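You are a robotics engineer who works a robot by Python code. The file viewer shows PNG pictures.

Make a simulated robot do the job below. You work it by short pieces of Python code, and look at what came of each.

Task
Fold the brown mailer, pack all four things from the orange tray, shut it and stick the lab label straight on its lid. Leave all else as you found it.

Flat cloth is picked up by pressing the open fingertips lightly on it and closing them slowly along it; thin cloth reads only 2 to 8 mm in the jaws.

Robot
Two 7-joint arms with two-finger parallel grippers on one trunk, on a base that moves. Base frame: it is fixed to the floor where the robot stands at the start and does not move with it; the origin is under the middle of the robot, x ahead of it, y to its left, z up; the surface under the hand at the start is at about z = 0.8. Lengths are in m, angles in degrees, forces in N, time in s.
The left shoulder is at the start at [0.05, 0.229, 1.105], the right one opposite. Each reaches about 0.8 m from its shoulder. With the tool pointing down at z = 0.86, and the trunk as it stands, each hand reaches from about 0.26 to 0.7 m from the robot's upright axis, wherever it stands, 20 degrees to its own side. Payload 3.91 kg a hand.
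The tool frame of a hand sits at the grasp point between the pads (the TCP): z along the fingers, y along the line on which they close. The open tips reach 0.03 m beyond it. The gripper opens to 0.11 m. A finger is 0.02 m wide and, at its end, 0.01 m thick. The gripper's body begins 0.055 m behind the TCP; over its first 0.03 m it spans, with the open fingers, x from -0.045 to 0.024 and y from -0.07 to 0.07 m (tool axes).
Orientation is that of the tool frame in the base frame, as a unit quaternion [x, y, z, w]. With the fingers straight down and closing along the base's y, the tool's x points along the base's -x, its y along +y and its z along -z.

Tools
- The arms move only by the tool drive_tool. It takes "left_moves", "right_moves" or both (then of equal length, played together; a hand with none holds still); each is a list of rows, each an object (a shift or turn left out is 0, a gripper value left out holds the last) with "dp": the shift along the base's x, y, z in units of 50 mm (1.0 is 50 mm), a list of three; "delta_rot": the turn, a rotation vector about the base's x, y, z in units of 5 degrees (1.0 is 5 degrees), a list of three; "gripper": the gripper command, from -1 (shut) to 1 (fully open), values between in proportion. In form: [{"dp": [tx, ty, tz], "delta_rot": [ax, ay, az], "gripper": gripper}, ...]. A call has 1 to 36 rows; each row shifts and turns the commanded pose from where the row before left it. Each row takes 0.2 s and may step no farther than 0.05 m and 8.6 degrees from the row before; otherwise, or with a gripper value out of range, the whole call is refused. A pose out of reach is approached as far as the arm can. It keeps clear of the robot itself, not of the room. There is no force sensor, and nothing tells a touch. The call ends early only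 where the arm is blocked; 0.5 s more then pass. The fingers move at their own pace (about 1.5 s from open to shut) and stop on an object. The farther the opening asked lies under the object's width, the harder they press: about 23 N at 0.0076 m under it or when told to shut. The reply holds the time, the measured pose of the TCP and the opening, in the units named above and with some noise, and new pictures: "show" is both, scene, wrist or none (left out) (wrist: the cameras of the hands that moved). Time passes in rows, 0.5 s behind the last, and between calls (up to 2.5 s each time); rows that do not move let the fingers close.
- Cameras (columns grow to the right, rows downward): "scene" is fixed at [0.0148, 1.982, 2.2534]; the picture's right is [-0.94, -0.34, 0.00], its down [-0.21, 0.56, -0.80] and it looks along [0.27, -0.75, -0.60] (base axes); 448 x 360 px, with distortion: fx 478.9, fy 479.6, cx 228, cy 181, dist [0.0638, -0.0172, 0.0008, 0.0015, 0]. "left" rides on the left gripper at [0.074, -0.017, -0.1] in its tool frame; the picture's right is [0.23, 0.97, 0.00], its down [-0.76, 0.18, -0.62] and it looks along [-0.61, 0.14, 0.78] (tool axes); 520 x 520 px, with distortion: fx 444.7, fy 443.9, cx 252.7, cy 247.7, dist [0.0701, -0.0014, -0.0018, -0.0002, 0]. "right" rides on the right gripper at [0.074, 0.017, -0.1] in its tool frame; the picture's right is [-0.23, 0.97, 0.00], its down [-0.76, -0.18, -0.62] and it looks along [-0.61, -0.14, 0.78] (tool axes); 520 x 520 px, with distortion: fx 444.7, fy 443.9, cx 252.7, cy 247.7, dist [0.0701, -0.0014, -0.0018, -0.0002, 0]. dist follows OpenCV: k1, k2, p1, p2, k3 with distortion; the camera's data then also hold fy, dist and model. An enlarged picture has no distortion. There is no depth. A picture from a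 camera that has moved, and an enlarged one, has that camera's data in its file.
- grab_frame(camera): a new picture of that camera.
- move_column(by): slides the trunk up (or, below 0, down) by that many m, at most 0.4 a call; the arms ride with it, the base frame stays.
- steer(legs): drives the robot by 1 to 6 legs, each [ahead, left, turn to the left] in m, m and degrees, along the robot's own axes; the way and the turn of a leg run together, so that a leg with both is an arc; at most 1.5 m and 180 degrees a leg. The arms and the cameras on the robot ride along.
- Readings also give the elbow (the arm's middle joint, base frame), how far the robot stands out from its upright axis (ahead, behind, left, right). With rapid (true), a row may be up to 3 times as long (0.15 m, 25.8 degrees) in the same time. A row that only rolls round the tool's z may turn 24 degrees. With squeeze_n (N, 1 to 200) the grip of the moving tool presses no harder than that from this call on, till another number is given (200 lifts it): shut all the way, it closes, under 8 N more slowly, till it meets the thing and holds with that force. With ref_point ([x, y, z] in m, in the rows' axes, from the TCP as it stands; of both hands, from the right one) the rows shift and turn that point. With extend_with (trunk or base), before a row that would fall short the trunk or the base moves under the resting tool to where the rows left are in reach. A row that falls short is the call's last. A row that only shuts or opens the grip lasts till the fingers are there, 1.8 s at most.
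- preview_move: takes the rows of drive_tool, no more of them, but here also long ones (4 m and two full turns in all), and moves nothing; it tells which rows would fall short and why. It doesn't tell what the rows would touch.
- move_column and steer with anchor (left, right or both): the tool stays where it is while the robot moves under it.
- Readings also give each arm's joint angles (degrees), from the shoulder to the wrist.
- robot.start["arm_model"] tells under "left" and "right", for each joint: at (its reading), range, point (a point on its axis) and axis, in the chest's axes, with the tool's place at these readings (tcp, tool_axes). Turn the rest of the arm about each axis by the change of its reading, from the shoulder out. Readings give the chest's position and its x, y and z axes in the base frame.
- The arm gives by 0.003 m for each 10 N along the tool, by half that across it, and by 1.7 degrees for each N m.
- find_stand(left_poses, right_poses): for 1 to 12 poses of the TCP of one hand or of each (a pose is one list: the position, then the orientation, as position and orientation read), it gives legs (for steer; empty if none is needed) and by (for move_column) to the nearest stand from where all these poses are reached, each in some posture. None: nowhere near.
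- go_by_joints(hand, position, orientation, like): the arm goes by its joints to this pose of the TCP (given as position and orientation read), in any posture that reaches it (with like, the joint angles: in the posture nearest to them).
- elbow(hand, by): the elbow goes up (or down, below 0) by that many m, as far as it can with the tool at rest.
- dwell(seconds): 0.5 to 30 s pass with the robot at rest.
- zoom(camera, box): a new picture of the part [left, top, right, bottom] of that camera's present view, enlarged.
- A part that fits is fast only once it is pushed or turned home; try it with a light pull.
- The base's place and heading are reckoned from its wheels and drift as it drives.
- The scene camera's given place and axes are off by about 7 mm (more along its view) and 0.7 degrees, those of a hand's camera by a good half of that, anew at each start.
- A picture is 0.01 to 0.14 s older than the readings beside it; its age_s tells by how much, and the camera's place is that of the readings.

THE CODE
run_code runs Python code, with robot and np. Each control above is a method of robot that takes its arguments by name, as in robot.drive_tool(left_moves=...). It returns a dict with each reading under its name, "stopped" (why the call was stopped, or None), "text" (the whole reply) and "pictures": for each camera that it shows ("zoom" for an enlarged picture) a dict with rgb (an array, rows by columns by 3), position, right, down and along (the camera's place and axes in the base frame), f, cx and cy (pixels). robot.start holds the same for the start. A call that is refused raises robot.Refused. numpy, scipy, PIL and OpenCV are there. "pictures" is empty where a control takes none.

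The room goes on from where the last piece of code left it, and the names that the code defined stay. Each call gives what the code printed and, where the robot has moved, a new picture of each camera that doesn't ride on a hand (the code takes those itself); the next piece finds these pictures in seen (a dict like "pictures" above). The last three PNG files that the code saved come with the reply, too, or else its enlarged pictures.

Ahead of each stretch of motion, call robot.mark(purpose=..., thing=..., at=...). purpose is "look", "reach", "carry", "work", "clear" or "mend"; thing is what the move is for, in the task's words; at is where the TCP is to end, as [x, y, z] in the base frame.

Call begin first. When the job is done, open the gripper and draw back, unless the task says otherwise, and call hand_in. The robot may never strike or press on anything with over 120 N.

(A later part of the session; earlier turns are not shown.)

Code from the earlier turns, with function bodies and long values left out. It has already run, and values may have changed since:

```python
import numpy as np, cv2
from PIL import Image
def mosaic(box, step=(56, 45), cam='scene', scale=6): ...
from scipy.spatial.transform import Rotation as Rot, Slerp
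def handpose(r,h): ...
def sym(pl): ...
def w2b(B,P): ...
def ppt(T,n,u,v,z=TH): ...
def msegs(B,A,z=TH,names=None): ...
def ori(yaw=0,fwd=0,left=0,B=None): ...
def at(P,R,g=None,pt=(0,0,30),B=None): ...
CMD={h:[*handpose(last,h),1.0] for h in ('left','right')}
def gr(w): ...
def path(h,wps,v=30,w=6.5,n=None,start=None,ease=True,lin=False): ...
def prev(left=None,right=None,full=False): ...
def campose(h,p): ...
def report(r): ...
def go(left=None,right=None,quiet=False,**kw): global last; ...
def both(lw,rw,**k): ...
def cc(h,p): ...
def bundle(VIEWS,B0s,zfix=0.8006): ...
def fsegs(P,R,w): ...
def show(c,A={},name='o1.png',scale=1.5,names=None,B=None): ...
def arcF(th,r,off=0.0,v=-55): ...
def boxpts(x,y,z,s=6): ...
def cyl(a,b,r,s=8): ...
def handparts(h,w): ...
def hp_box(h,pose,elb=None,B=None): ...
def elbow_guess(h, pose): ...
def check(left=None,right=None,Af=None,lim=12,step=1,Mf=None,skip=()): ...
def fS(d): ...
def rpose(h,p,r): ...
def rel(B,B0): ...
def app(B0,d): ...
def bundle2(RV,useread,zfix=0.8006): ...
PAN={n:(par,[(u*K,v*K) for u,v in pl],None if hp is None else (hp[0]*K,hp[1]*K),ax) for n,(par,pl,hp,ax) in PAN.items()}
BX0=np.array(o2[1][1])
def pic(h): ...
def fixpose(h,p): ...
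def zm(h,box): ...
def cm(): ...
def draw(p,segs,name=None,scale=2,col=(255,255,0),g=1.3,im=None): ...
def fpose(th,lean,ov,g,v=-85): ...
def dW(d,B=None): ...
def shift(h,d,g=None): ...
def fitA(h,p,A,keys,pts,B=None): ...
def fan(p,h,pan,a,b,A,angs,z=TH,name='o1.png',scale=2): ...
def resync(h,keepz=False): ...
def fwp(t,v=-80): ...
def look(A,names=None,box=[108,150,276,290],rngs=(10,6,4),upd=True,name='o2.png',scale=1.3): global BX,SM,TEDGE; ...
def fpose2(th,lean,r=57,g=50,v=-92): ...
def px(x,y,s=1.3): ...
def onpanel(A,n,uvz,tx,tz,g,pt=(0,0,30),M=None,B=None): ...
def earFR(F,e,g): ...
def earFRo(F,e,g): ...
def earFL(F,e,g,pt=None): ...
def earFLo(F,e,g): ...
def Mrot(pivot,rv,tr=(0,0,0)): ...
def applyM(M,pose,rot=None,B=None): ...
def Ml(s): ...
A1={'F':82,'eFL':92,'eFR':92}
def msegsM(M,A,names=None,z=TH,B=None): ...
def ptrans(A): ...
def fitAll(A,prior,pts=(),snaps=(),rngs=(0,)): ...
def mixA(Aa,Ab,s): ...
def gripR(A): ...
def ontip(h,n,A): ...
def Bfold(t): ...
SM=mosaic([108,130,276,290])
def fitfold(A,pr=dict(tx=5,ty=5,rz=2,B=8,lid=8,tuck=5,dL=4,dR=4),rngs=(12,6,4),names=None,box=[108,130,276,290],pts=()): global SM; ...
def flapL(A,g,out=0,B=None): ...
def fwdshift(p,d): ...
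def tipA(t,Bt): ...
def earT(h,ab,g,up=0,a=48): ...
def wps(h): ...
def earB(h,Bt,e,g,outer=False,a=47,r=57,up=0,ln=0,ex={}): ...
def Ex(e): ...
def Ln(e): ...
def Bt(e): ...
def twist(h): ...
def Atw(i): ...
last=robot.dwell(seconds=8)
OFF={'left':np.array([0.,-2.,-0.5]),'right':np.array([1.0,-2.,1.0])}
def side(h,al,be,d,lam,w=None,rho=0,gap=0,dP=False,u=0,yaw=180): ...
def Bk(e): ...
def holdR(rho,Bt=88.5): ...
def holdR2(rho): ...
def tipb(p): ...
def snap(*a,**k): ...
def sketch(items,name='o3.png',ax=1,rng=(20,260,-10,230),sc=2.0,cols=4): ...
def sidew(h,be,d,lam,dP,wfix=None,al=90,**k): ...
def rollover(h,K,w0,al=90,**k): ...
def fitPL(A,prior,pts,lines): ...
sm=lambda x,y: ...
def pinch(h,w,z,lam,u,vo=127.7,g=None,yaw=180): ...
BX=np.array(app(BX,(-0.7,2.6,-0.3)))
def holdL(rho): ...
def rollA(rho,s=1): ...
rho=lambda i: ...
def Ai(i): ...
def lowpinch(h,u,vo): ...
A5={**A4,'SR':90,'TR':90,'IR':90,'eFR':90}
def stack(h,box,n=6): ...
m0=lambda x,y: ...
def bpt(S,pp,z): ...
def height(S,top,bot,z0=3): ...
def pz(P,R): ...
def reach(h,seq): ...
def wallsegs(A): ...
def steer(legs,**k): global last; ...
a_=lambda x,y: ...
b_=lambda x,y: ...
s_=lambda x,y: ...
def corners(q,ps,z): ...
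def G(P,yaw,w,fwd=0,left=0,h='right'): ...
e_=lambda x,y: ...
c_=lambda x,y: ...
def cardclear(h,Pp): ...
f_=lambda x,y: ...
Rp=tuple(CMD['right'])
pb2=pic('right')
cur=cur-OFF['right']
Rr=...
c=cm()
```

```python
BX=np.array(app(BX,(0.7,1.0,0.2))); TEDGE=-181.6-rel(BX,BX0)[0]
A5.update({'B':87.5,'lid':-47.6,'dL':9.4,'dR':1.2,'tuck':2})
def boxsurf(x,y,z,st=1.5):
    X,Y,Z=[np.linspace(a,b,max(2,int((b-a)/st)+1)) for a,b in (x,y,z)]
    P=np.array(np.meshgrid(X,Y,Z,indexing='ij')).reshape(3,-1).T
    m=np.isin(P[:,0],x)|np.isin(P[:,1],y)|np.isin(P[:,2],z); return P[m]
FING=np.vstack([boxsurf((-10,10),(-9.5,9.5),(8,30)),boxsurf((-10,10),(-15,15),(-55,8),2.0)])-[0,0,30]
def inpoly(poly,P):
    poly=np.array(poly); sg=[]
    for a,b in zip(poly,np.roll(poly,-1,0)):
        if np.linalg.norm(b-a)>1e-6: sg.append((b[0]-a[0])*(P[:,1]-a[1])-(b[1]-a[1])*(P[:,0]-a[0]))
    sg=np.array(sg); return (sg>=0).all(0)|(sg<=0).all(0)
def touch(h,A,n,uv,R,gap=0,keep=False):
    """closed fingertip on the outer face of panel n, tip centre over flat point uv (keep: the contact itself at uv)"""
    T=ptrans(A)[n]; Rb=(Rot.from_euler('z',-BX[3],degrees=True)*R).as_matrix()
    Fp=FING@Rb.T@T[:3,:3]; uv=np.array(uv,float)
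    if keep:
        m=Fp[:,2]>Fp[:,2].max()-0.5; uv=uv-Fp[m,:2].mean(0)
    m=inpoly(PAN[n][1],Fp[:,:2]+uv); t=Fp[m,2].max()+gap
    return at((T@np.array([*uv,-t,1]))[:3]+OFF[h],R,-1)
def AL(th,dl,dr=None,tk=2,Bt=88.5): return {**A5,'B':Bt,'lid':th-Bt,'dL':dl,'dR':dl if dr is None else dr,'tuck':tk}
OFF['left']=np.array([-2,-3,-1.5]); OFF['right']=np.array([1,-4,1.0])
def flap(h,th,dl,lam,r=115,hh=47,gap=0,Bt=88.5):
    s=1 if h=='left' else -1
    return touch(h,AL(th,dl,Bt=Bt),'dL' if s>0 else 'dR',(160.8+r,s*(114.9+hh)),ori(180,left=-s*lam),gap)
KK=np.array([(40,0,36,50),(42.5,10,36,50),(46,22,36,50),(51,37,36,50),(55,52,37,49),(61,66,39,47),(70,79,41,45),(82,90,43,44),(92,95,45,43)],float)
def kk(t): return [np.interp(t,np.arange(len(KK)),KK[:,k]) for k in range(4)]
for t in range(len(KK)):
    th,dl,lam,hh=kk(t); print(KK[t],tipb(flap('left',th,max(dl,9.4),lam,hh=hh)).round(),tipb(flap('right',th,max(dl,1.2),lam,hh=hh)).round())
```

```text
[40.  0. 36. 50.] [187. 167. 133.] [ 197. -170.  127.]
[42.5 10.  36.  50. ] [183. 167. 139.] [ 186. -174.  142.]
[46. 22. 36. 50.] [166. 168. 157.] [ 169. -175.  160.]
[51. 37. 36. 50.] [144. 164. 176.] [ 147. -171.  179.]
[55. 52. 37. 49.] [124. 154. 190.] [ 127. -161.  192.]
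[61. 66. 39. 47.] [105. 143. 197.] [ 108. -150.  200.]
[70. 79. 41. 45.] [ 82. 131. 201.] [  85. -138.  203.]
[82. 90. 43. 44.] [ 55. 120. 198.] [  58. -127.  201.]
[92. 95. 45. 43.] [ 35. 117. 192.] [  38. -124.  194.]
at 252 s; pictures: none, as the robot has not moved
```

```python
def touch(h,A,n,uv,R,gap=0,keep=False):
    global CP
    T=ptrans(A)[n]; Rb=(Rot.from_euler('z',-BX[3],degrees=True)*R).as_matrix()
    Fp=FING@Rb.T@T[:3,:3]; uv=np.array(uv,float)
    if keep:
        m=Fp[:,2]>Fp[:,2].max()-0.5; uv=uv-Fp[m,:2].mean(0)
    m=inpoly(PAN[n][1],Fp[:,:2]+uv); t=Fp[m,2].max(); CP=(Fp[m][Fp[m,2]>t-0.4,:2].mean(0)+uv,t); t+=gap
    return at((T@np.array([*uv,-t,1]))[:3]+OFF[h],R,-1)
def flap(h,th,dl,lam,fw,r,hh,gap=0,Bt=88.5):
    s=1 if h=='left' else -1
    return touch(h,AL(th,dl,Bt=Bt),'dL' if s>0 else 'dR',(160.8+r,s*(114.9+hh)),ori(180,fwd=fw,left=-s*lam),gap)
KK=np.array([(40,0,42,24,100,66),(42.5,10,42,24,100,64),(46,22,42,23,100,61),(51,37,42,20,100,56),(55,52,42,17,100,50),(61,66,42,13,101,45),(70,79,43,8,102,41),(82,90,44,3,103,38),(92,95,45,0,104,37)],float)
def kk(t): return [np.interp(t,np.arange(len(KK)),KK[:,k]) for k in range(6)]
for t in range(len(KK)):
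    th,dl,lam,fw,r_,hh=kk(t); a=flap('left',th,max(dl,9.4),lam,fw,r_,hh); ca=CP; b=flap('right',th,max(dl,1.2),lam,fw,r_,hh)
    print(KK[t][:2],tipb(a).round(),tipb(b).round(),'contact r,h',(np.abs(CP[0])-[160.8,114.9]).round(),'tip below',round(CP[1]))
```

```text
[40.  0.] [164. 180. 136.] [ 180. -186.  123.] contact r,h [98. 68.] tip below 28
[42.5 10. ] [162. 178. 139.] [ 165. -185.  142.] contact r,h [96. 68.] tip below 19
[46. 22.] [148. 175. 154.] [ 151. -182.  157.] contact r,h [98. 68.] tip below 17
[51. 37.] [130. 167. 169.] [ 133. -174.  171.] contact r,h [100.  68.] tip below 15
[55. 52.] [115. 154. 178.] [ 118. -161.  180.] contact r,h [97. 54.] tip below 13
[61. 66.] [100. 142. 184.] [ 103. -149.  187.] contact r,h [100.  52.] tip below 12
[70. 79.] [ 82. 131. 187.] [  85. -138.  190.] contact r,h [104.  50.] tip below 10
[82. 90.] [ 59. 120. 186.] [  62. -127.  188.] contact r,h [110.  39.] tip below 7
[92. 95.] [ 41. 118. 181.] [  44. -125.  184.] contact r,h [110.  29.] tip below 8
at 252 s; pictures: none, as the robot has not moved
```

```python
KK=np.array([(40,0,42,24,100,66),(42.5,10,42,24,100,64),(46,22,42,23,101,61),(51,37,42,20,102,56),(55,52,42,17,104,51),(61,66,42,13,106,47),(70,79,43,8,108,45),(82,90,44,3,110,44),(92,95,45,0,112,44)],float)
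l0=flap('left',40,9.4,42,24,100,64); r0=flap('right',40,1.2,42,24,100,66)
lw=[at(tipb(l0)+[-25,42,-8],ori(180,fwd=18,left=-41),-1),fwdshift(l0,(2,9,-7))]
cur=tipb(CMD['right'])
rw=[at(cur+[0,-3,80],ori(180),gr(50)),at((15,-110,140),ori(180,fwd=5,left=12),gr(10)),at(tipb(r0)+[-70,-52,8],ori(180,fwd=16,left=36),-1),at(tipb(r0)+[-12,-32,-8],ori(180,fwd=22,left=42),-1),fwdshift(r0,(2,-9,-7))]
Ra=path('right',rw,v=[32,42,40,30,20]); La=path('left',lw,v=[24,18]); La=[tuple(CMD['left'])]*(len(Ra)-len(La))+La
ts=np.array([0,0.6,1.2,1.8,2.4,3,3.6,4.2,4.8,5.4,6,6.5,7,7.4])
Sx=[kk(t) for t in ts]
Lb=[flap('left',th,max(dl,9.4),lam,fw,r_,hh) for th,dl,lam,fw,r_,hh in Sx]; Rb=[flap('right',th,max(dl,1.2),lam,fw,r_,hh) for th,dl,lam,fw,r_,hh in Sx]
L=La+Lb; Rr=Ra+Rb
check(La,Ra,A5,lim=15)
Ai=lambda i: AL(Sx[i][0],max(Sx[i][1],9.4),max(Sx[i][1],1.2))
check(Lb,Rb,Ai,lim=15)
print('card',cardclear('right',Rr)); prev(L,Rr)
for i in range(len(L)): print(i,tipb(L[i]).round(),tipb(Rr[i]).round())
```

```text
16 rows; close: {'Lfing-dL': (4.9, 15), 'Rfing-dR': (12.4, 15)}
14 rows; close: {'Lfing-dL': (-1.2, 4), 'Rfing-dR': (1.9, 1)}
card 82.4171045332738
30 rows: every row is in reach
0 [ 72. 229. 150.] [-5. 42. 42.]
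1 [ 72. 229. 150.] [-5. 41. 75.]
2 [ 72. 229. 150.] [ -5.  39. 100.]
3 [ 72. 229. 150.] [ -3.  28. 114.]
4 [ 72. 229. 150.] [  1.  -7. 126.]
5 [ 72. 229. 150.] [  6. -53. 135.]
6 [ 72. 229. 150.] [ 13. -98. 140.]
7 [ 72. 229. 150.] [  22. -133.  140.]
8 [ 72. 229. 150.] [  40. -171.  139.]
9 [ 84. 229. 144.] [  64. -207.  137.]
10 [107. 227. 135.] [  90. -232.  134.]
11 [127. 224. 129.] [ 114. -237.  131.]
12 [142. 220. 127.] [ 143. -230.  121.]
13 [154. 210. 128.] [ 167. -218.  115.]
14 [164. 196. 128.] [ 179. -204.  116.]
15 [167. 187. 128.] [ 182. -195.  116.]
16 [164. 180. 136.] [ 180. -186.  123.]
17 [164. 179. 137.] [ 170. -186.  136.]
18 [160. 178. 142.] [ 163. -185.  145.]
19 [152. 177. 151.] [ 155. -184.  154.]
20 [142. 172. 162.] [ 145. -179.  164.]
21 [131. 167. 170.] [ 134. -174.  173.]
22 [122. 159. 178.] [ 125. -166.  180.]
23 [113. 153. 183.] [ 116. -160.  186.]
24 [104. 146. 188.] [ 107. -153.  191.]
25 [ 92. 139. 192.] [  95. -146.  194.]
26 [ 80. 131. 194.] [  83. -138.  197.]
27 [ 67. 126. 195.] [  70. -133.  197.]
28 [ 54. 120. 193.] [  57. -127.  196.]
29 [ 46. 119. 192.] [  49. -126.  195.]
at 252 s; pictures: scene
```

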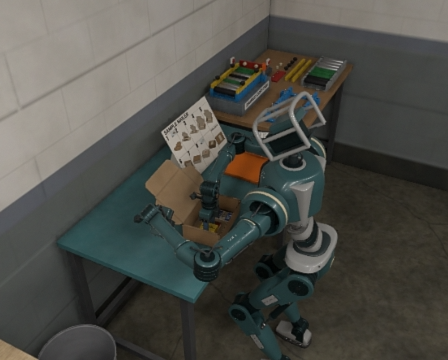

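```python
g0=CMD['right'][2]
Ra=[(p[0],p[1],g0 if i<2 else -1) for i,p in enumerate(Ra)]
robot.mark(purpose='reach',thing='dust flaps of the lid',at=[float(x) for x in Ra[-1][0]])
r=go(La,Ra)
robot.mark(purpose='work',thing='fold the dust flaps in and raise the lid',at=[float(x) for x in Rb[-1][0]])
r=go(Lb,Rb)
c=cm(); An=AL(86,92)
Af=fitfold(An,pr=dict(tx=2,ty=2,rz=1,B=2,lid=10,dL=8,dR=8,tuck=3),names=['lid','tuck','dL','dR','F','SL'],rngs=(14,8,4))
show(c,Af,scale=1.4)
```

```text
left tip [170.1 189.8 130.4] meas-cmd [2.9 2.3 2.2] [ 0.3 -0.1 -0.2] grip 0.1 q [ 81  78 -85 106 -64  45  20] elb [-171.  479.  298.]
right tip [ 181.3 -193.   114.9] meas-cmd [-1.   1.5 -1.5] [ 0.   0.  -0.2] grip 0.0 q [ 74  50 -77  96 -78  47  31] elb [-146. -508.  254.]
t 255.2 stopped None chest z 1.1087
left tip [ 47.4 121.4 195. ] meas-cmd [1.3 2.3 3.2] [ 0.5 -0.2 -0. ] grip 0.1 q [ 94  78 -85 120 -55  64  43] elb [-171.  481.  313.]
right tip [  47.2 -120.5  192.4] meas-cmd [-2.   5.4 -2.1] [-0.1 -0.2 -0.2] grip 0.0 q [ 86  50 -76 113 -65  63  53] elb [-139. -512.  297.]
t 258.4 stopped None chest z 1.1032
{'tx': -1.9, 'ty': -6.5, 'rz': -5.3, 'B': 90.3, 'lid': -14.4, 'dL': 92.0, 'dR': 92.3, 'tuck': 2.9} pt res [] edges [24] med 0.76
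at 258 s; pictures: scene, o2.png, o1.png
```

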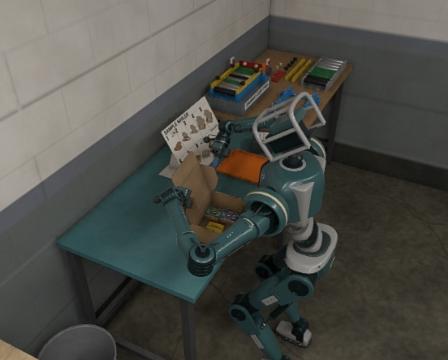

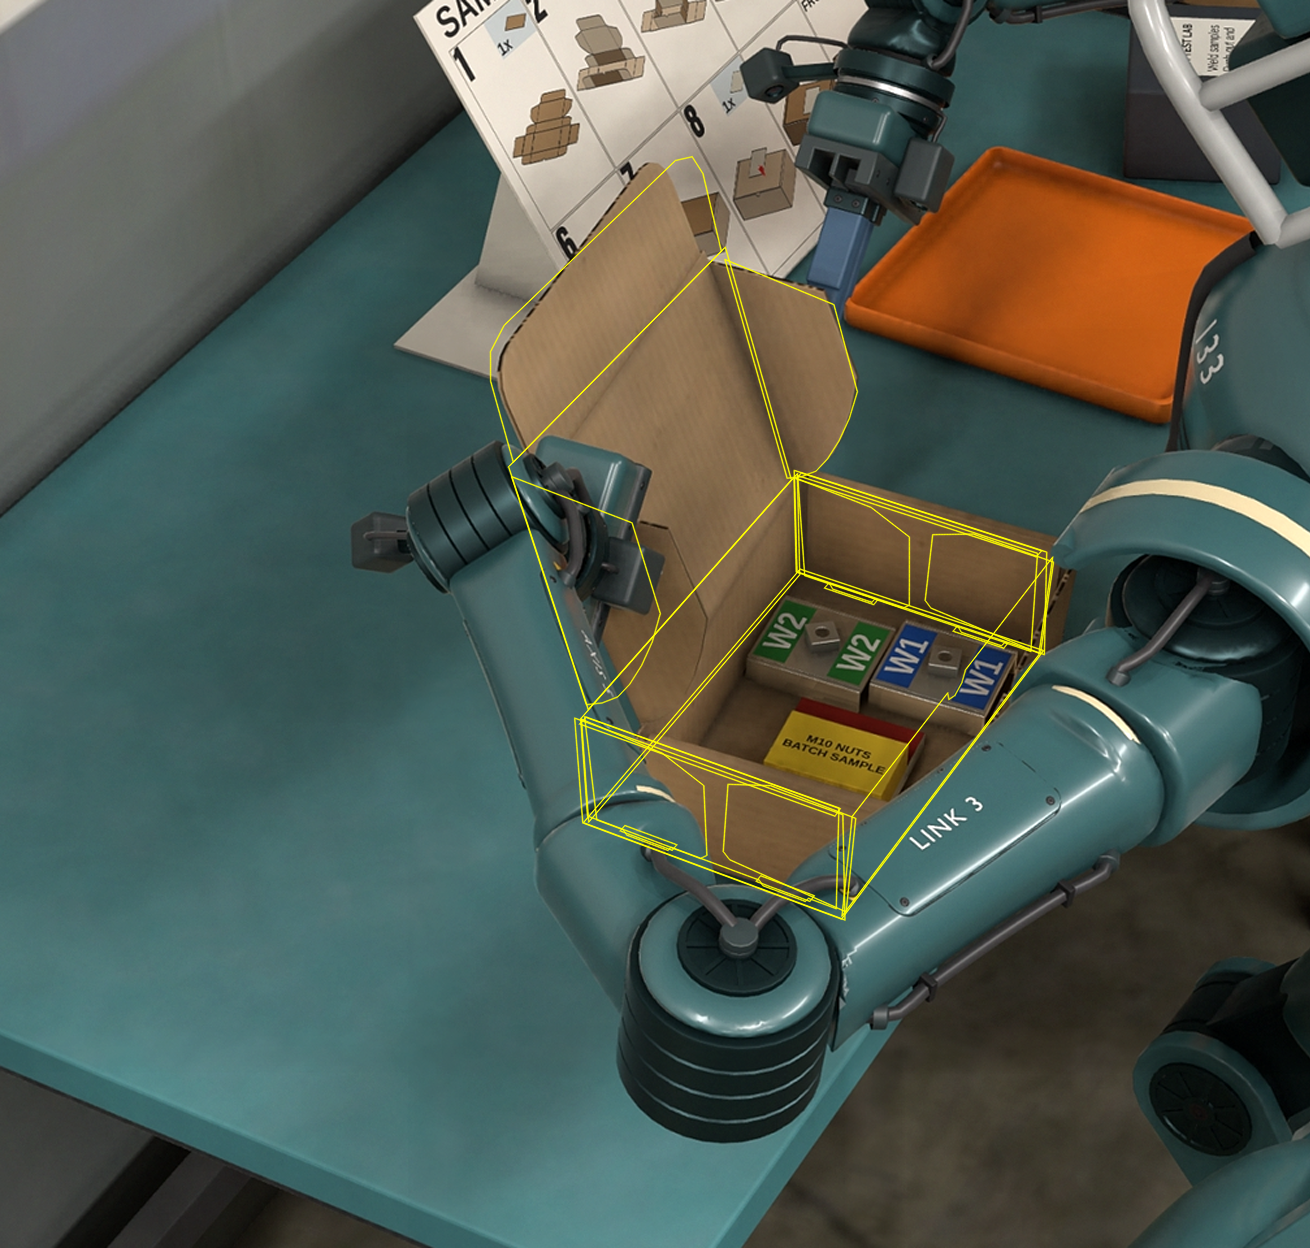

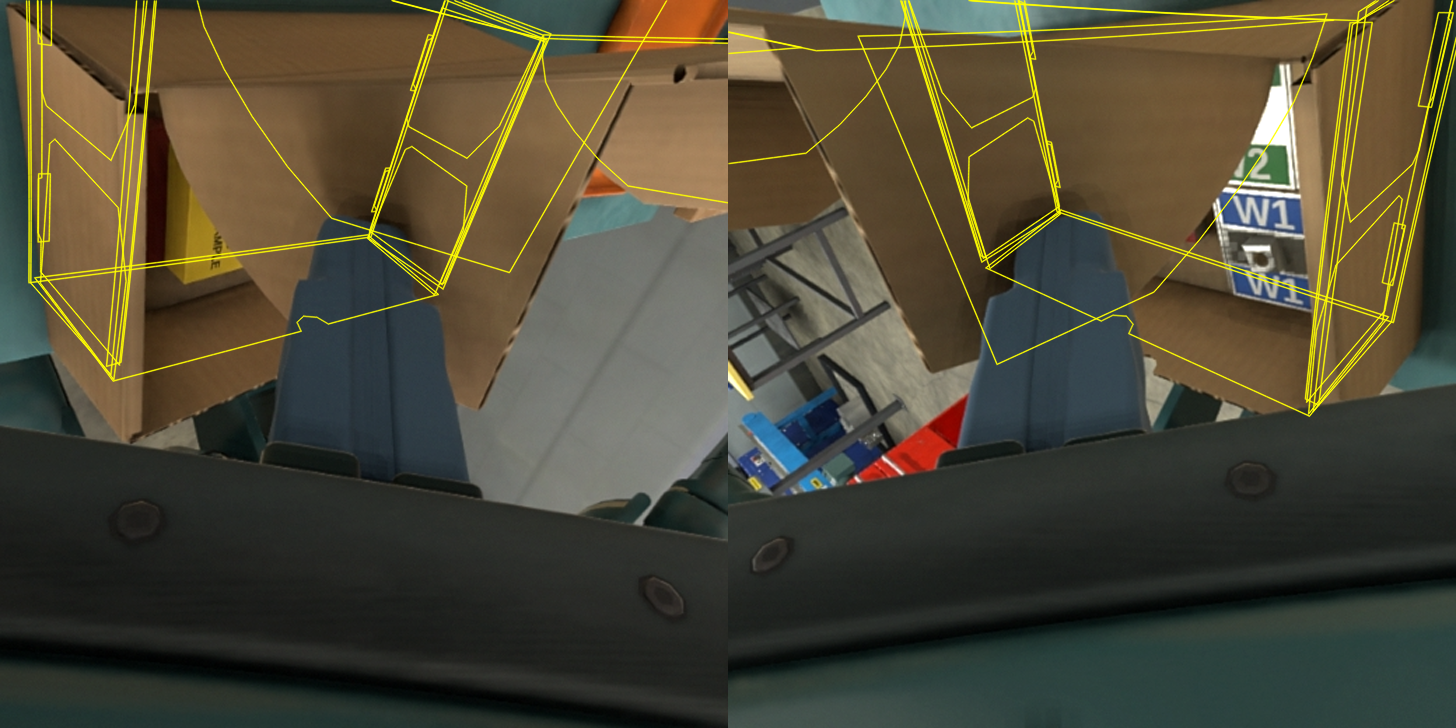

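```python
e_=lambda x,y:px(x,y,1.4); g_=lambda x,y:px(x,y,1.3)
pts=[('left',c['left'],'dL',289.8,183.8,0,e_(481,407)),('left',c['left'],'dL',313.6,114.9,0,e_(629,86)),('left',c['left'],'SL',-83.7,204,0,e_(129,441)),('left',c['left'],'SL',83.7,204,0,e_(125,101)),('left',c['left'],'SL',83.7,125.6,0,e_(9,6)),
('right',c['right'],'dR',289.8,-183.8,0,e_(203,372)),('right',c['right'],'SR',83.7,-204,0,e_(1318-728,72)),
('scene',SM,'dR',289.8,-183.8,3,g_(826,292)),('scene',SM,'dR',231.25,-183.8,3,g_(857,390)),('scene',SM,'dL',289.8,183.8,0,g_(668,528)),('scene',SM,'dL',231.25,183.8,0,g_(707,616)),('scene',SM,'tuck',393,88.3,3,g_(503,352)),('scene',SM,'tuck',393,-88.3,3,g_(643,169))]
Af=fitAll({**A1,**AL(72,92),'tx':-20},dict(tx=30,ty=10,rz=6,rx=1,ry=2,tz=3,B=3,lid=15,dL=8,dR=8,tuck=3,F=1),pts,[],rngs=(0,))
Af=fitAll(Af,dict(tx=30,ty=10,rz=6,rx=1,ry=2,tz=3,B=3,lid=15,dL=8,dR=8,tuck=3,F=1),pts,[('scene',SM,['lid','tuck','dR','TR'])],rngs=(6,4))
draw(cc('scene',SM),msegs(BX,Af),'o2.png',scale=1.3,g=1.6); show(c,Af,scale=1.4)
```

```text
{'tx': -28.0, 'ty': -5.9, 'rz': 2.1, 'rx': 0.2, 'ry': -3.0, 'tz': 5.6, 'B': 86.9, 'lid': -19.3, 'dL': 90.5, 'dR': 97.2, 'tuck': -1.8, 'F': 84.5} pt res [ 2.   0.5 -1.3 -0.2 -1.2  2.  -1.1 -0.1  0.4 -0.5  0.3  1.8  3.  -0.1 -3.8  4.  -2.  -5.4 -0.1  0.2 -0.6  1.6  1.9 -6.  -1.4 -0.4] edges [] med 0.62
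{'tx': -27.6, 'ty': -6.6, 'rz': 2.2, 'rx': -0.1, 'ry': -3.1, 'tz': 6.3, 'B': 86.8, 'lid': -19.2, 'dL': 91.1, 'dR': 93.8, 'tuck': -0.6, 'F': 84.5} pt res [ 2.2  0.8 -2.2  0.1 -0.8  1.6 -0.8 -0.2  1.6 -0.8  1.3  7.3  1.   0.2 -2.3 -0.2 -0.3 -9.9 -0.3  0.1 -0.6  1.2  2.7 -5.5 -1.  -1.4] edges [26] med 0.26
at 258 s; pictures: o2.png, o1.png
```

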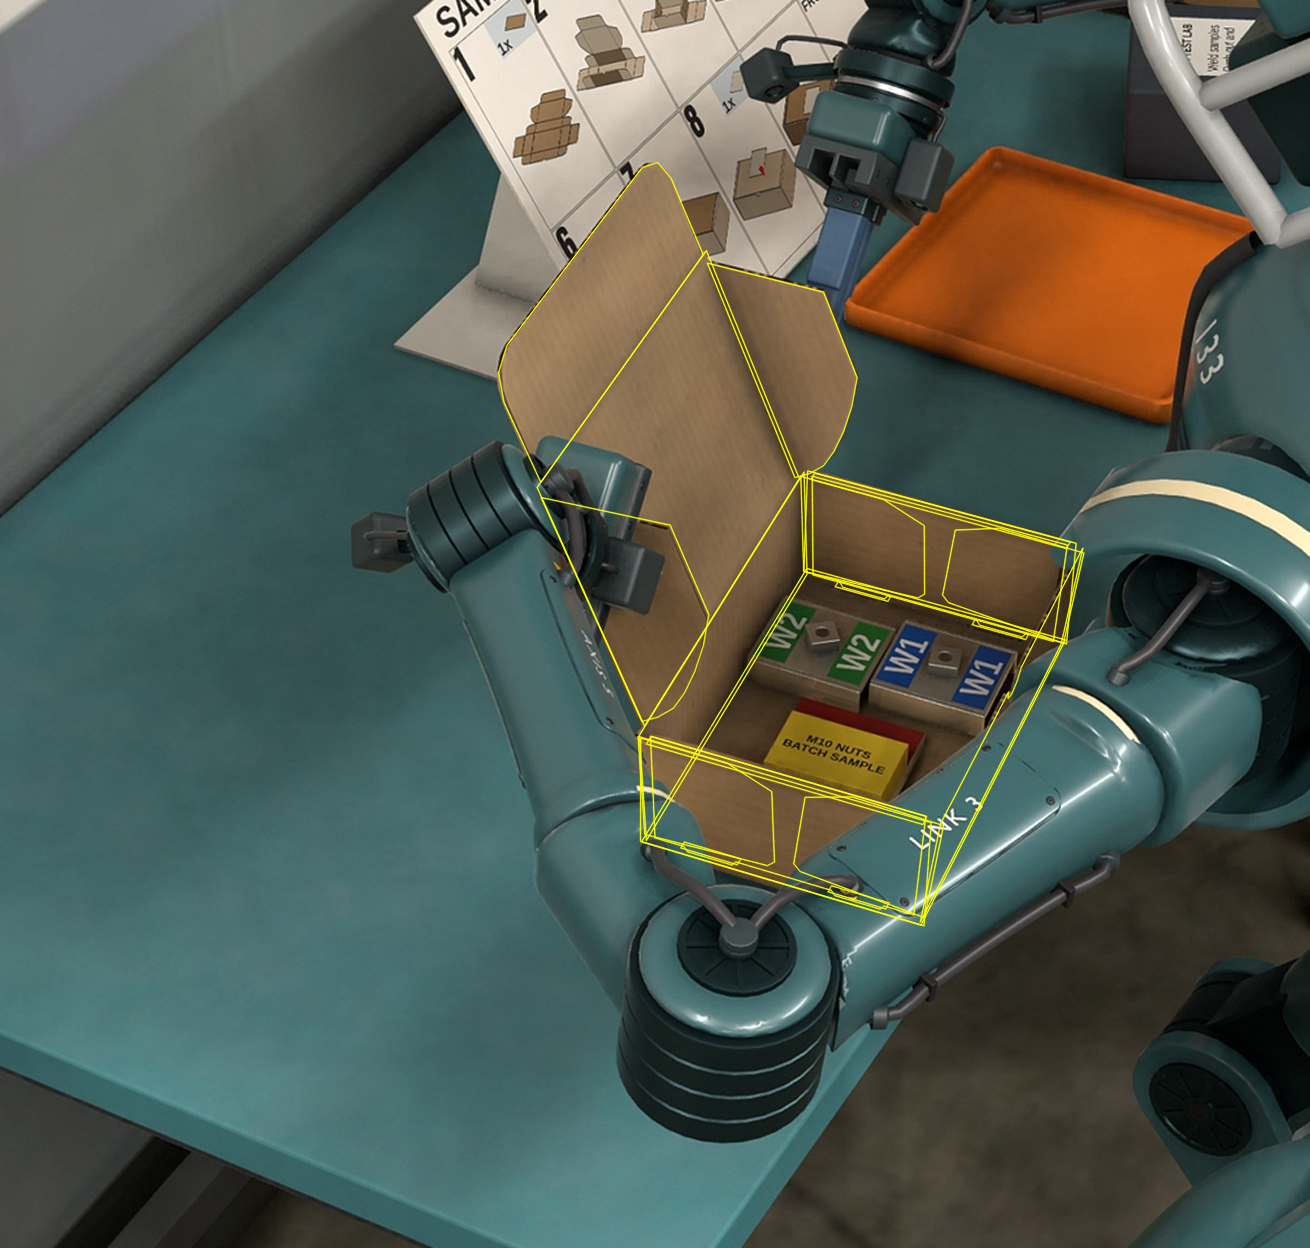

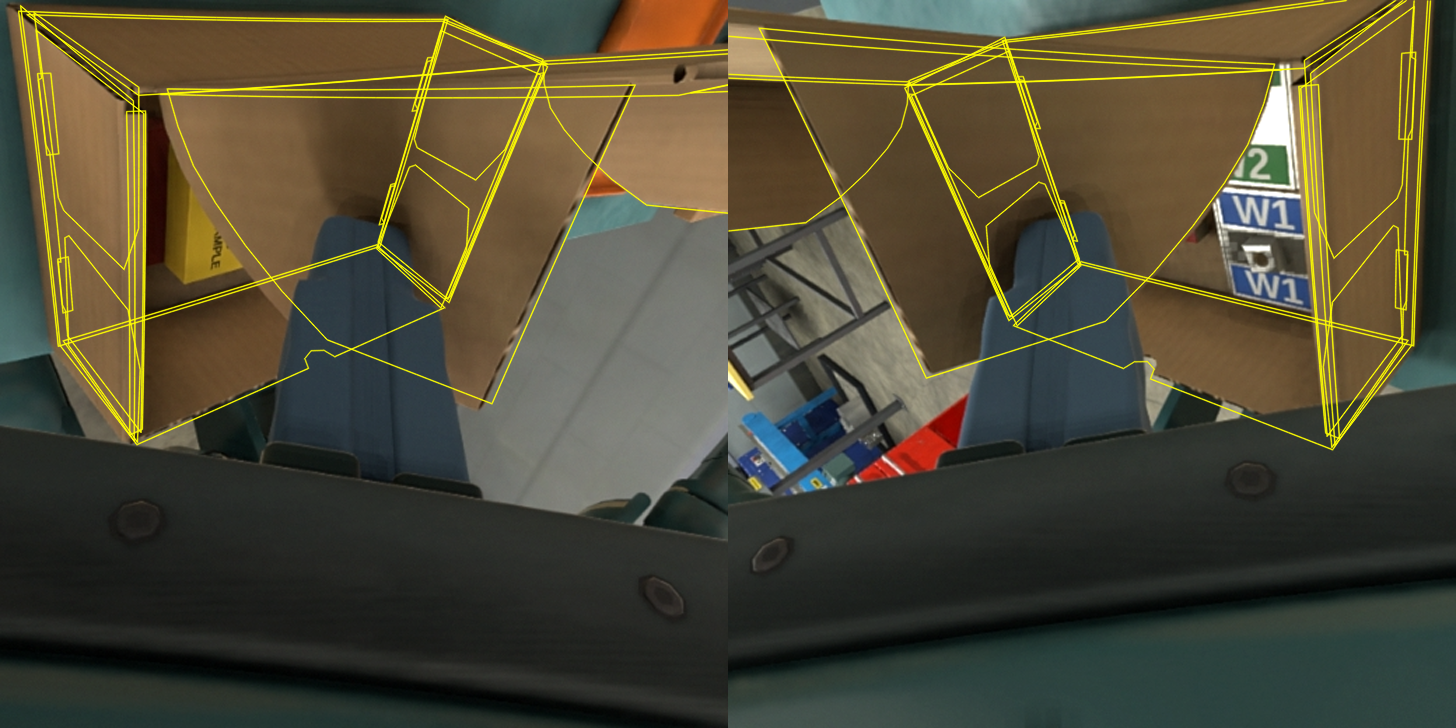

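```python
Image.fromarray(np.hstack([draw(c['left'],[],scale=2.2,g=1.9)[:760],draw(c['right'],[],scale=2.2,g=1.9)[:760]][:1])).save('o1.png')
Image.fromarray(draw(c['right'],[],scale=2.2,g=1.9)[:760]).save('o2.png')
T=ptrans(Af)
for h,n in (('left','dL'),('right','dR')):
    P,R=handpose(last,h); tp=w2b(BX,P+R.apply([0,0,.03])); f=np.linalg.inv(T[n])@np.r_[tp,1]; print(h,'r,h,off',f[0]-160.8,abs(f[1])-114.9,-f[2])
```

```text
left r,h,off 97.97147097111537 36.85473951505267 8.670173211522235
right r,h,off 91.61131528099574 44.640685365068464 3.813495668477625
at 258 s; pictures: o1.png, o2.png
```

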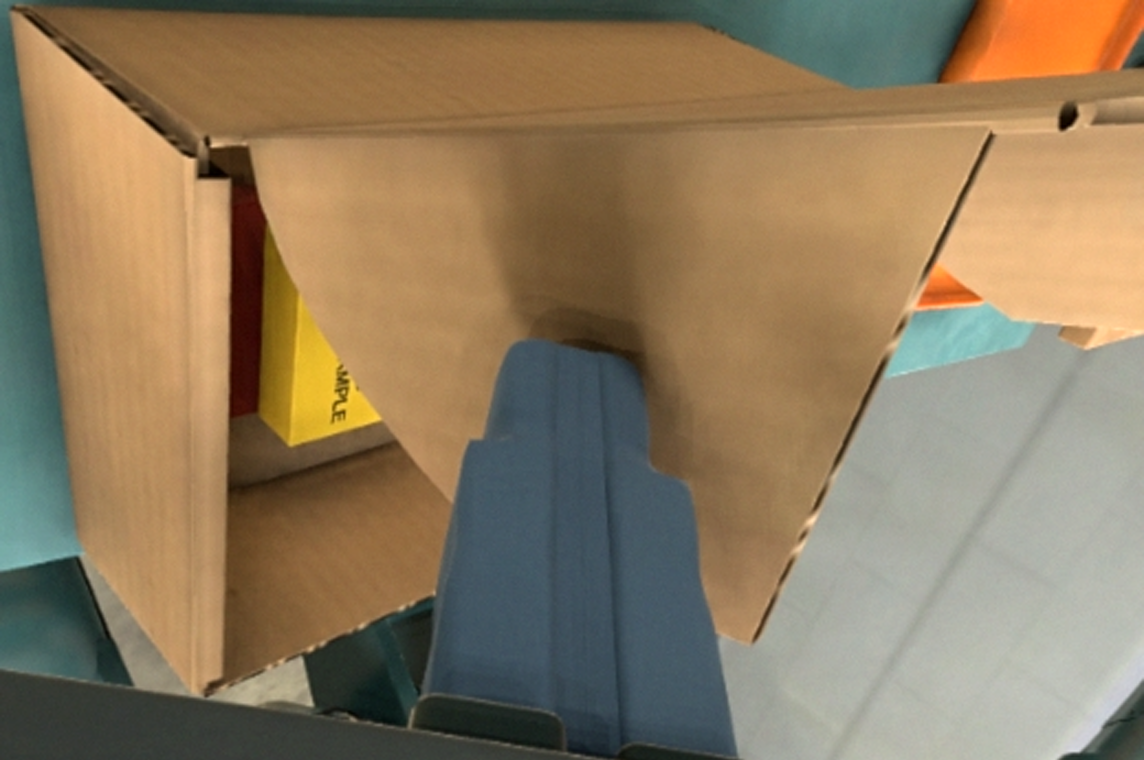

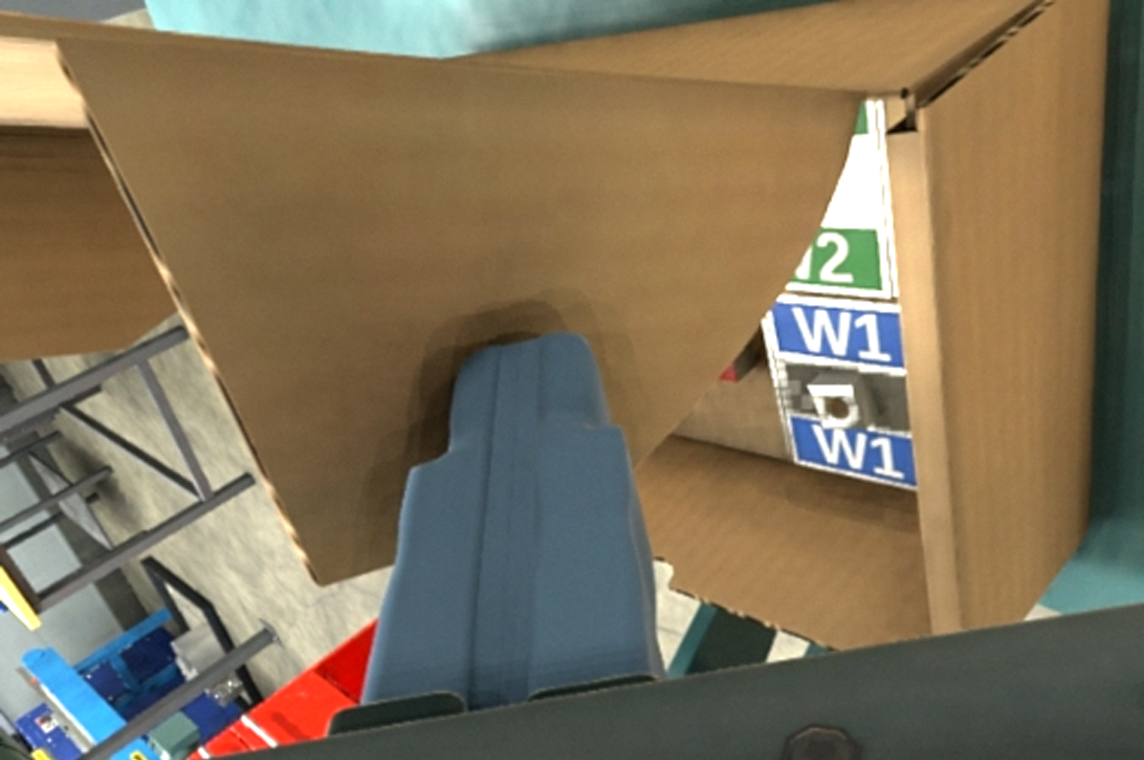

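```python
k_=lambda x,y:px(x,y,2.2)
pl=[('left',c['left'],n,u,v,0,k_(*p)) for n,u,v,p in [('SL',83.7,125.55,(14,8)),('SL',83.7,204,(192,157)),('SL',-83.7,125.55,(78,545)),('SL',-83.7,204,(193,692)),('IL',79.4,210.4,(231,179)),('dL',162.8,114.9,(249,141)),('dL',313.6,114.9,(988,129)),('dL',289.8,183.8,(751,643)),('SR',83.7,-125.55,(708,24))]]
pr_=[('right',c['right'],n,u,v,0,k_(*p)) for n,u,v,p in [('SR',83.7,-204,(920,108)),('IR',79.4,-210.4,(886,134)),('SR',-83.7,-125.55,(1088,535)),('dR',162.8,-114.9,(866,94)),('dR',313.6,-114.9,(58,42)),('dR',289.8,-183.8,(321,587))]]
PR=dict(tx=30,ty=10,rz=6,rx=1,ry=2,tz=3,B=2,lid=15,dL=8,dR=8)
res={}
for nme,pp in (('L',pl),('R',pr_),('both',pl+pr_),('all',pl+pr_+pts[7:])):
    A_=fitAll(Af,PR,pp,[],rngs=(0,)); res[nme]=A_; T=ptrans(A_)
    for h,n in (('left','dL'),('right','dR')):
        P,R=handpose(last,h); tp=w2b(BX,P+R.apply([0,0,.03])); f=np.linalg.inv(T[n])@np.r_[tp,1]; print('  ',h,'r,h,off',np.round([f[0]-160.8,abs(f[1])-114.9,-f[2]],1))
    print('   hinge',ppt(T,'lid',160.8,115,1.5).round(1),ppt(T,'lid',160.8,-115,1.5).round(1),'front foot',ppt(T,'base',-83,125,0).round(1),ppt(T,'base',-83,-125,0).round(1))
```

```text
{'tx': -27.3, 'ty': -5.6, 'rz': 2.0, 'rx': -0.1, 'ry': -3.7, 'tz': 5.8, 'B': 86.6, 'lid': -19.8, 'dL': 89.3, 'dR': 93.8} pt res [ 0.2 -1.6  0.1  1.1  0.4 -1.2  0.8  1.6  2.3 -0.6 -1.2 -0.8 -0.9 -0.3  0.8  1.7 -2.1  0.6] edges [] med 0.35
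   left r,h,off [97.5 37.6  6.8]
   right r,h,off [91.5 44.3  4.5]
   hinge [ 50.5 112.4  90.6] [  58.5 -117.4   91.3] front foot [-114.4  116.4    0.1] [-105.7 -133.4    0.8]
{'tx': -27.6, 'ty': -5.6, 'rz': 2.9, 'rx': -0.3, 'ry': -3.7, 'tz': 3.7, 'B': 86.5, 'lid': -19.1, 'dL': 91.1, 'dR': 94.3} pt res [ 1.3  0.1 -2.8 -0.3  0.1  0.3 -0.2 -0.3  0.4 -0.2 -0.4  0.6] edges [] med 0.15
   left r,h,off [100.8  35.3   6.1]
   right r,h,off [92.9 45.3  6.6]
   hinge [ 48.5 113.8  88.2] [  59.9 -115.9   89.6] front foot [-116.5  115.1   -2.3] [-104.1 -134.6   -0.8]
{'tx': -26.4, 'ty': -5.6, 'rz': 2.2, 'rx': 0.1, 'ry': -3.7, 'tz': 5.2, 'B': 86.3, 'lid': -19.2, 'dL': 89.3, 'dR': 94.7} pt res [-0.7 -2.4 -0.4  0.6  0.6 -1.8  1.4  0.8  1.9 -1.3 -1.7 -2.3 -0.7  1.   0.6  1.3 -2.6 -1.4  3.3  1.4 -1.2  0.9 -1.7  0.7  1.6  0.1  0.3 -2.8 -1.1
  2.3] edges [] med 0.56
   left r,h,off [97.6 37.6  7. ]
   right r,h,off [91.9 45.4  5.1]
   hinge [ 51.1 112.6  90.5] [  60.1 -117.2   90.5] front foot [-114.1  116.1   -0.2] [-104.3 -133.7   -0.1]
{'tx': -26.4, 'ty': -5.6, 'rz': 2.3, 'rx': 0.0, 'ry': -3.7, 'tz': 5.3, 'B': 86.5, 'lid': -19.5, 'dL': 90.9, 'dR': 94.2} pt res [-0.8 -2.3 -0.5  0.7  0.7 -1.8  1.4  0.8  1.8 -1.2 -1.8 -1.4 -1.8  2.9  3.6  0.  -2.5 -1.5  3.   1.4 -1.4  0.8 -1.7  0.7  1.4  0.8  0.4 -1.4 -0.4
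  3.5 -3.3  1.  -1.5 -8.6 -0.9  0.6 -1.5  1.8  2.4 -5.4 -1.4 -0.9] edges [] med 0.85
   left r,h,off [97.8 37.1  7.9]
   right r,h,off [91.9 45.2  4.8]
   hinge [ 50.7 112.6  90.5] [  59.8 -117.2   90.6] front foot [-114.1  116.1   -0.2] [-104.2 -133.7   -0. ]
at 258 s; pictures: none, as the robot has not moved
```

```python
Ab=res['both']; Tb=ptrans(Ab); BXp=BX.copy()
CT={}
for h,n in (('left','dL'),('right','dR')):
    P,R=handpose(last,h); s=1 if h=='left' else -1
    cpt=w2b(BX,P+R.apply([0.010,s*0.0095,0.030])); f=np.linalg.inv(Tb[n])@np.r_[cpt,1]; CT[h]=np.array([f[0]-160.8,abs(f[1])-114.9]); print(h,CT[h].round(1),round(-f[2],1))
BX=np.array(app(BX,(-26.6,-5.6,2.2))); TEDGE=-181.6-rel(BX,BX0)[0]
for h in OFF:
    P,R=handpose(last,h); OFF[h]=w2b(BX,CMD[h][0])-w2b(BX,P)
print(OFF,TEDGE)
def flapc(h,th,dl,dr=0,Bt=86.5,lam=45,fw=0,gap=0):
    s=1 if h=='left' else -1; T=ptrans(AL(th,dl,Bt=Bt))['dL' if s>0 else 'dR']
    P=(T@np.array([160.8+CT[h][0]+dr,s*(114.9+CT[h][1]),-gap,1]))[:3]
    return at(P+OFF[h],ori(180,fwd=fw,left=-s*lam),-1,pt=(10,s*9.5,30))
seqs={}
for h in ('left','right'):
    d0=89.3 if h=='left' else 94.6
    seqs[h]=[flapc(h,th,d0+(96-d0)*k,dr) for th,k,dr in [(72,0.2,5),(76,0.4,1),(81,0.6,-1),(86,0.8,-1.5),(91,1,-2),(96,1,-2.3),(100,1,-2.6)]]
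    print(h,tipb(CMD[h]).round(1),[tipb(p).round(1).tolist() for p in seqs[h]])
prev(seqs['left'],seqs['right'])
```

```text
left [107.3  30.8] -0.0
right [101.8  38.7] -1.8
{'left': array([-1.4054, -2.2439, -3.1909]), 'right': array([ 1.8292, -5.4815,  2.1091])} -108.72520322674995
left [ 77.4 121.6 192. ] [[81.2, 120.6, 186.2], [72.1, 119.8, 182.4], [62.0, 119.1, 179.7], [52.4, 118.4, 177.6], [43.2, 117.7, 174.6], [34.2, 117.7, 171.1], [27.3, 117.7, 167.7]]
right [  71.  -123.1  194.5] [[75.3, -125.3, 188.7], [66.4, -125.2, 184.3], [56.6, -125.0, 180.8], [47.5, -124.8, 177.9], [38.7, -124.6, 174.3], [30.2, -124.6, 170.1], [23.8, -124.6, 166.2]]
7 rows: every row is in reach
at 258 s; pictures: scene
```

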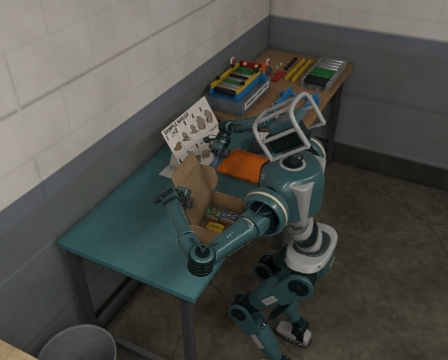

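```python
GP={'left':0,'right':-1.8}
for h in ('left','right'):
    d0=89.3 if h=='left' else 94.6
    seqs[h]=[flapc(h,th,d0+(96-d0)*k,dr,gap=GP[h]) for th,k,dr in [(74,0.25,5),(77.5,0.5,0.5),(82,0.7,-1.2),(87,0.9,-1.8),(92,1,-2.2),(96.5,1,-2.5),(99,1,-2.7)]]
robot.mark(purpose='work',thing='swing the lid over with its dust flaps held in',at=[float(x) for x in seqs['right'][-1][0]])
r=go(seqs['left'],seqs['right'])
c=cm(); An=AL(99,96,Bt=86.5)
show(c,An,scale=1.4)
SM=mosaic([108,130,276,290]); draw(cc('scene',SM),msegs(BX,An),'o2.png',scale=1.3,g=1.6)
```

```text
left tip [ 32.9 122.1 172.6] meas-cmd [3.9 4.3 4.2] [ 0.1 -0.2 -0.2] grip 0.1 q [ 90  85 -86 130 -57  59  45] elb [-165.  504.  310.]
right tip [  24.6 -117.7  165. ] meas-cmd [-1.2  5.1 -2.2] [ 0.2 -0.3 -0.2] grip 0.0 q [ 82  55 -78 120 -65  60  52] elb [-156. -515.  283.]
t 260.2 stopped None chest z 1.1068
at 260 s; pictures: scene, o1.png, o2.png
```

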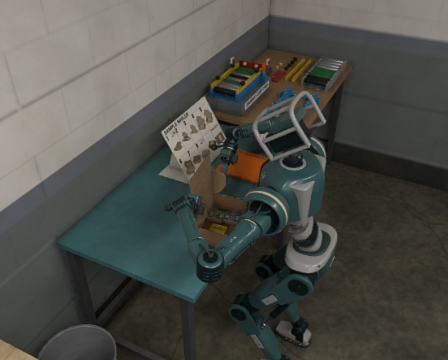

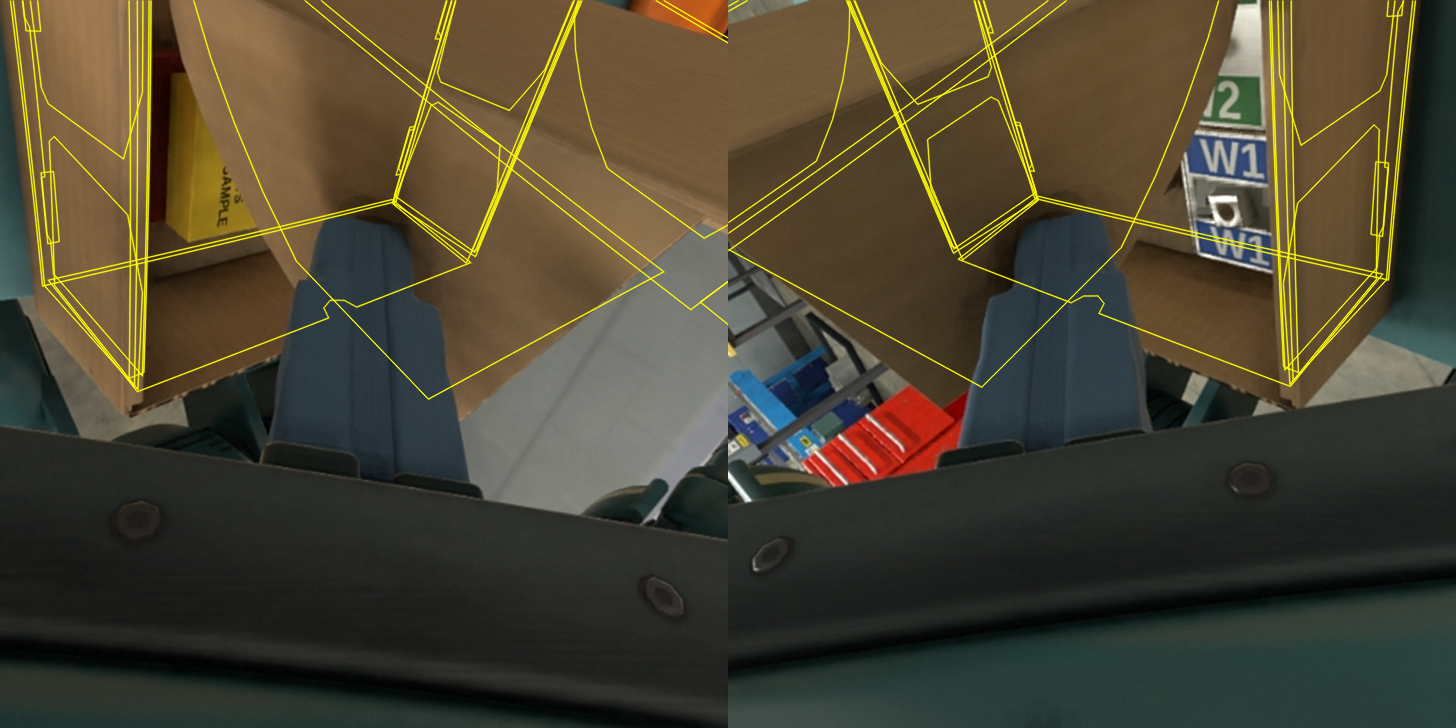

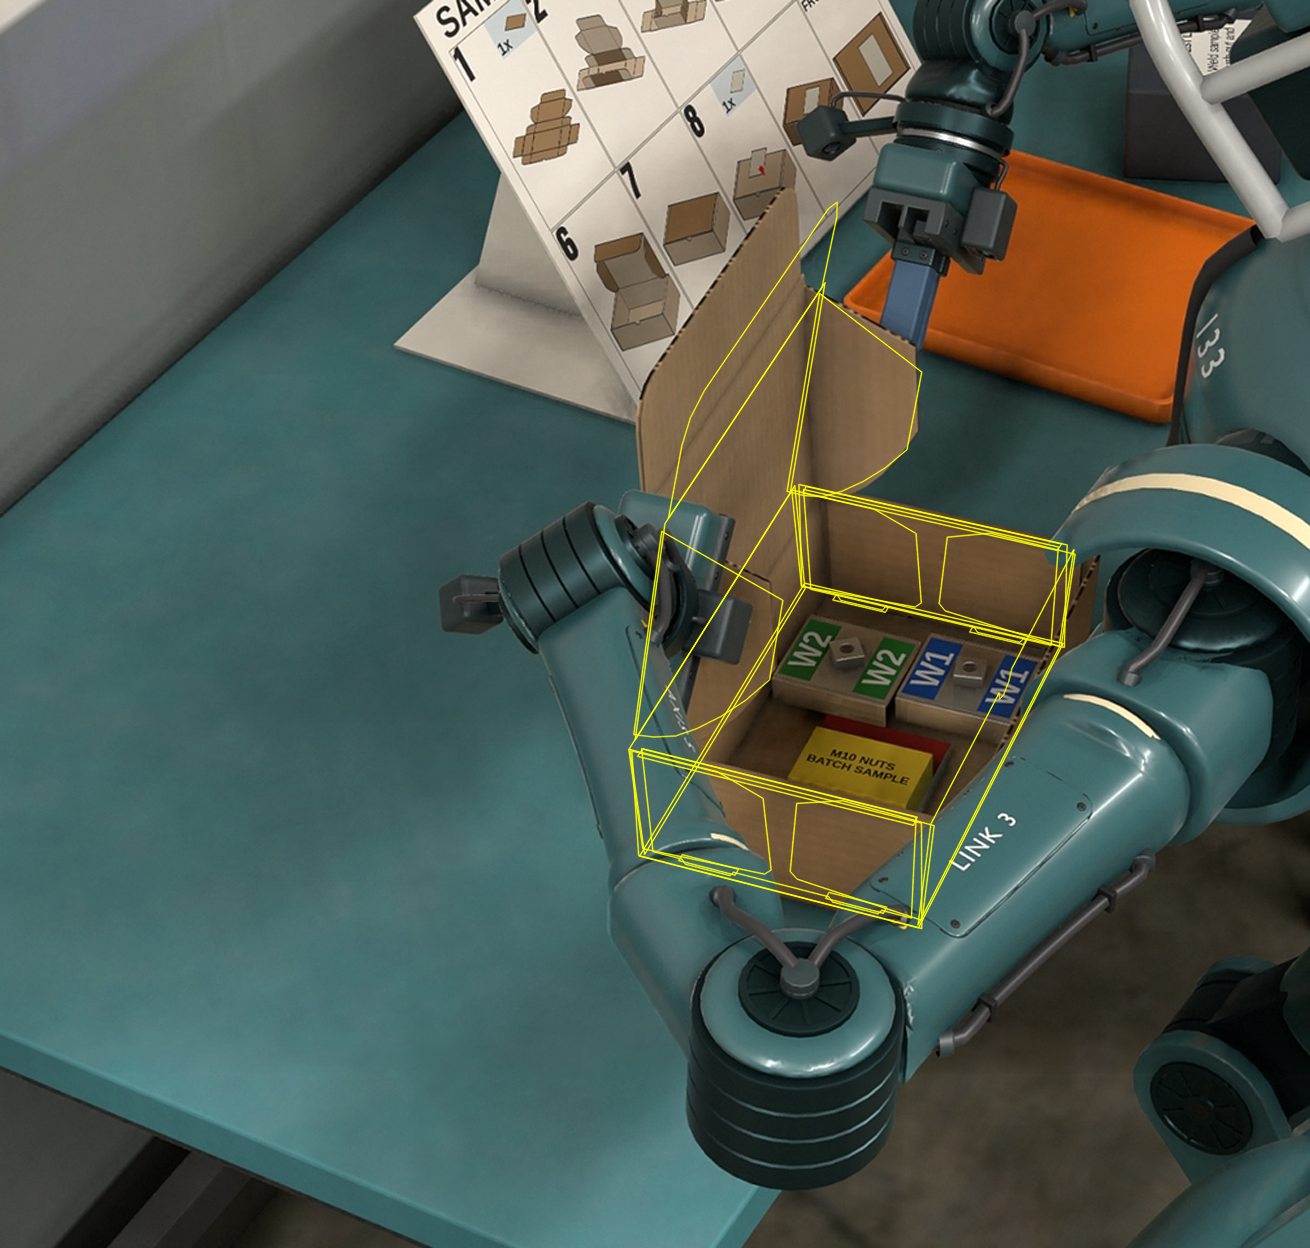

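```python
Image.fromarray(draw(c['left'],[],scale=2.2,g=1.9)[:760]).save('o1.png')
Image.fromarray(draw(c['right'],[],scale=2.2,g=1.9)[:760]).save('o2.png')
```

```text
at 260 s; pictures: o1.png, o2.png
```

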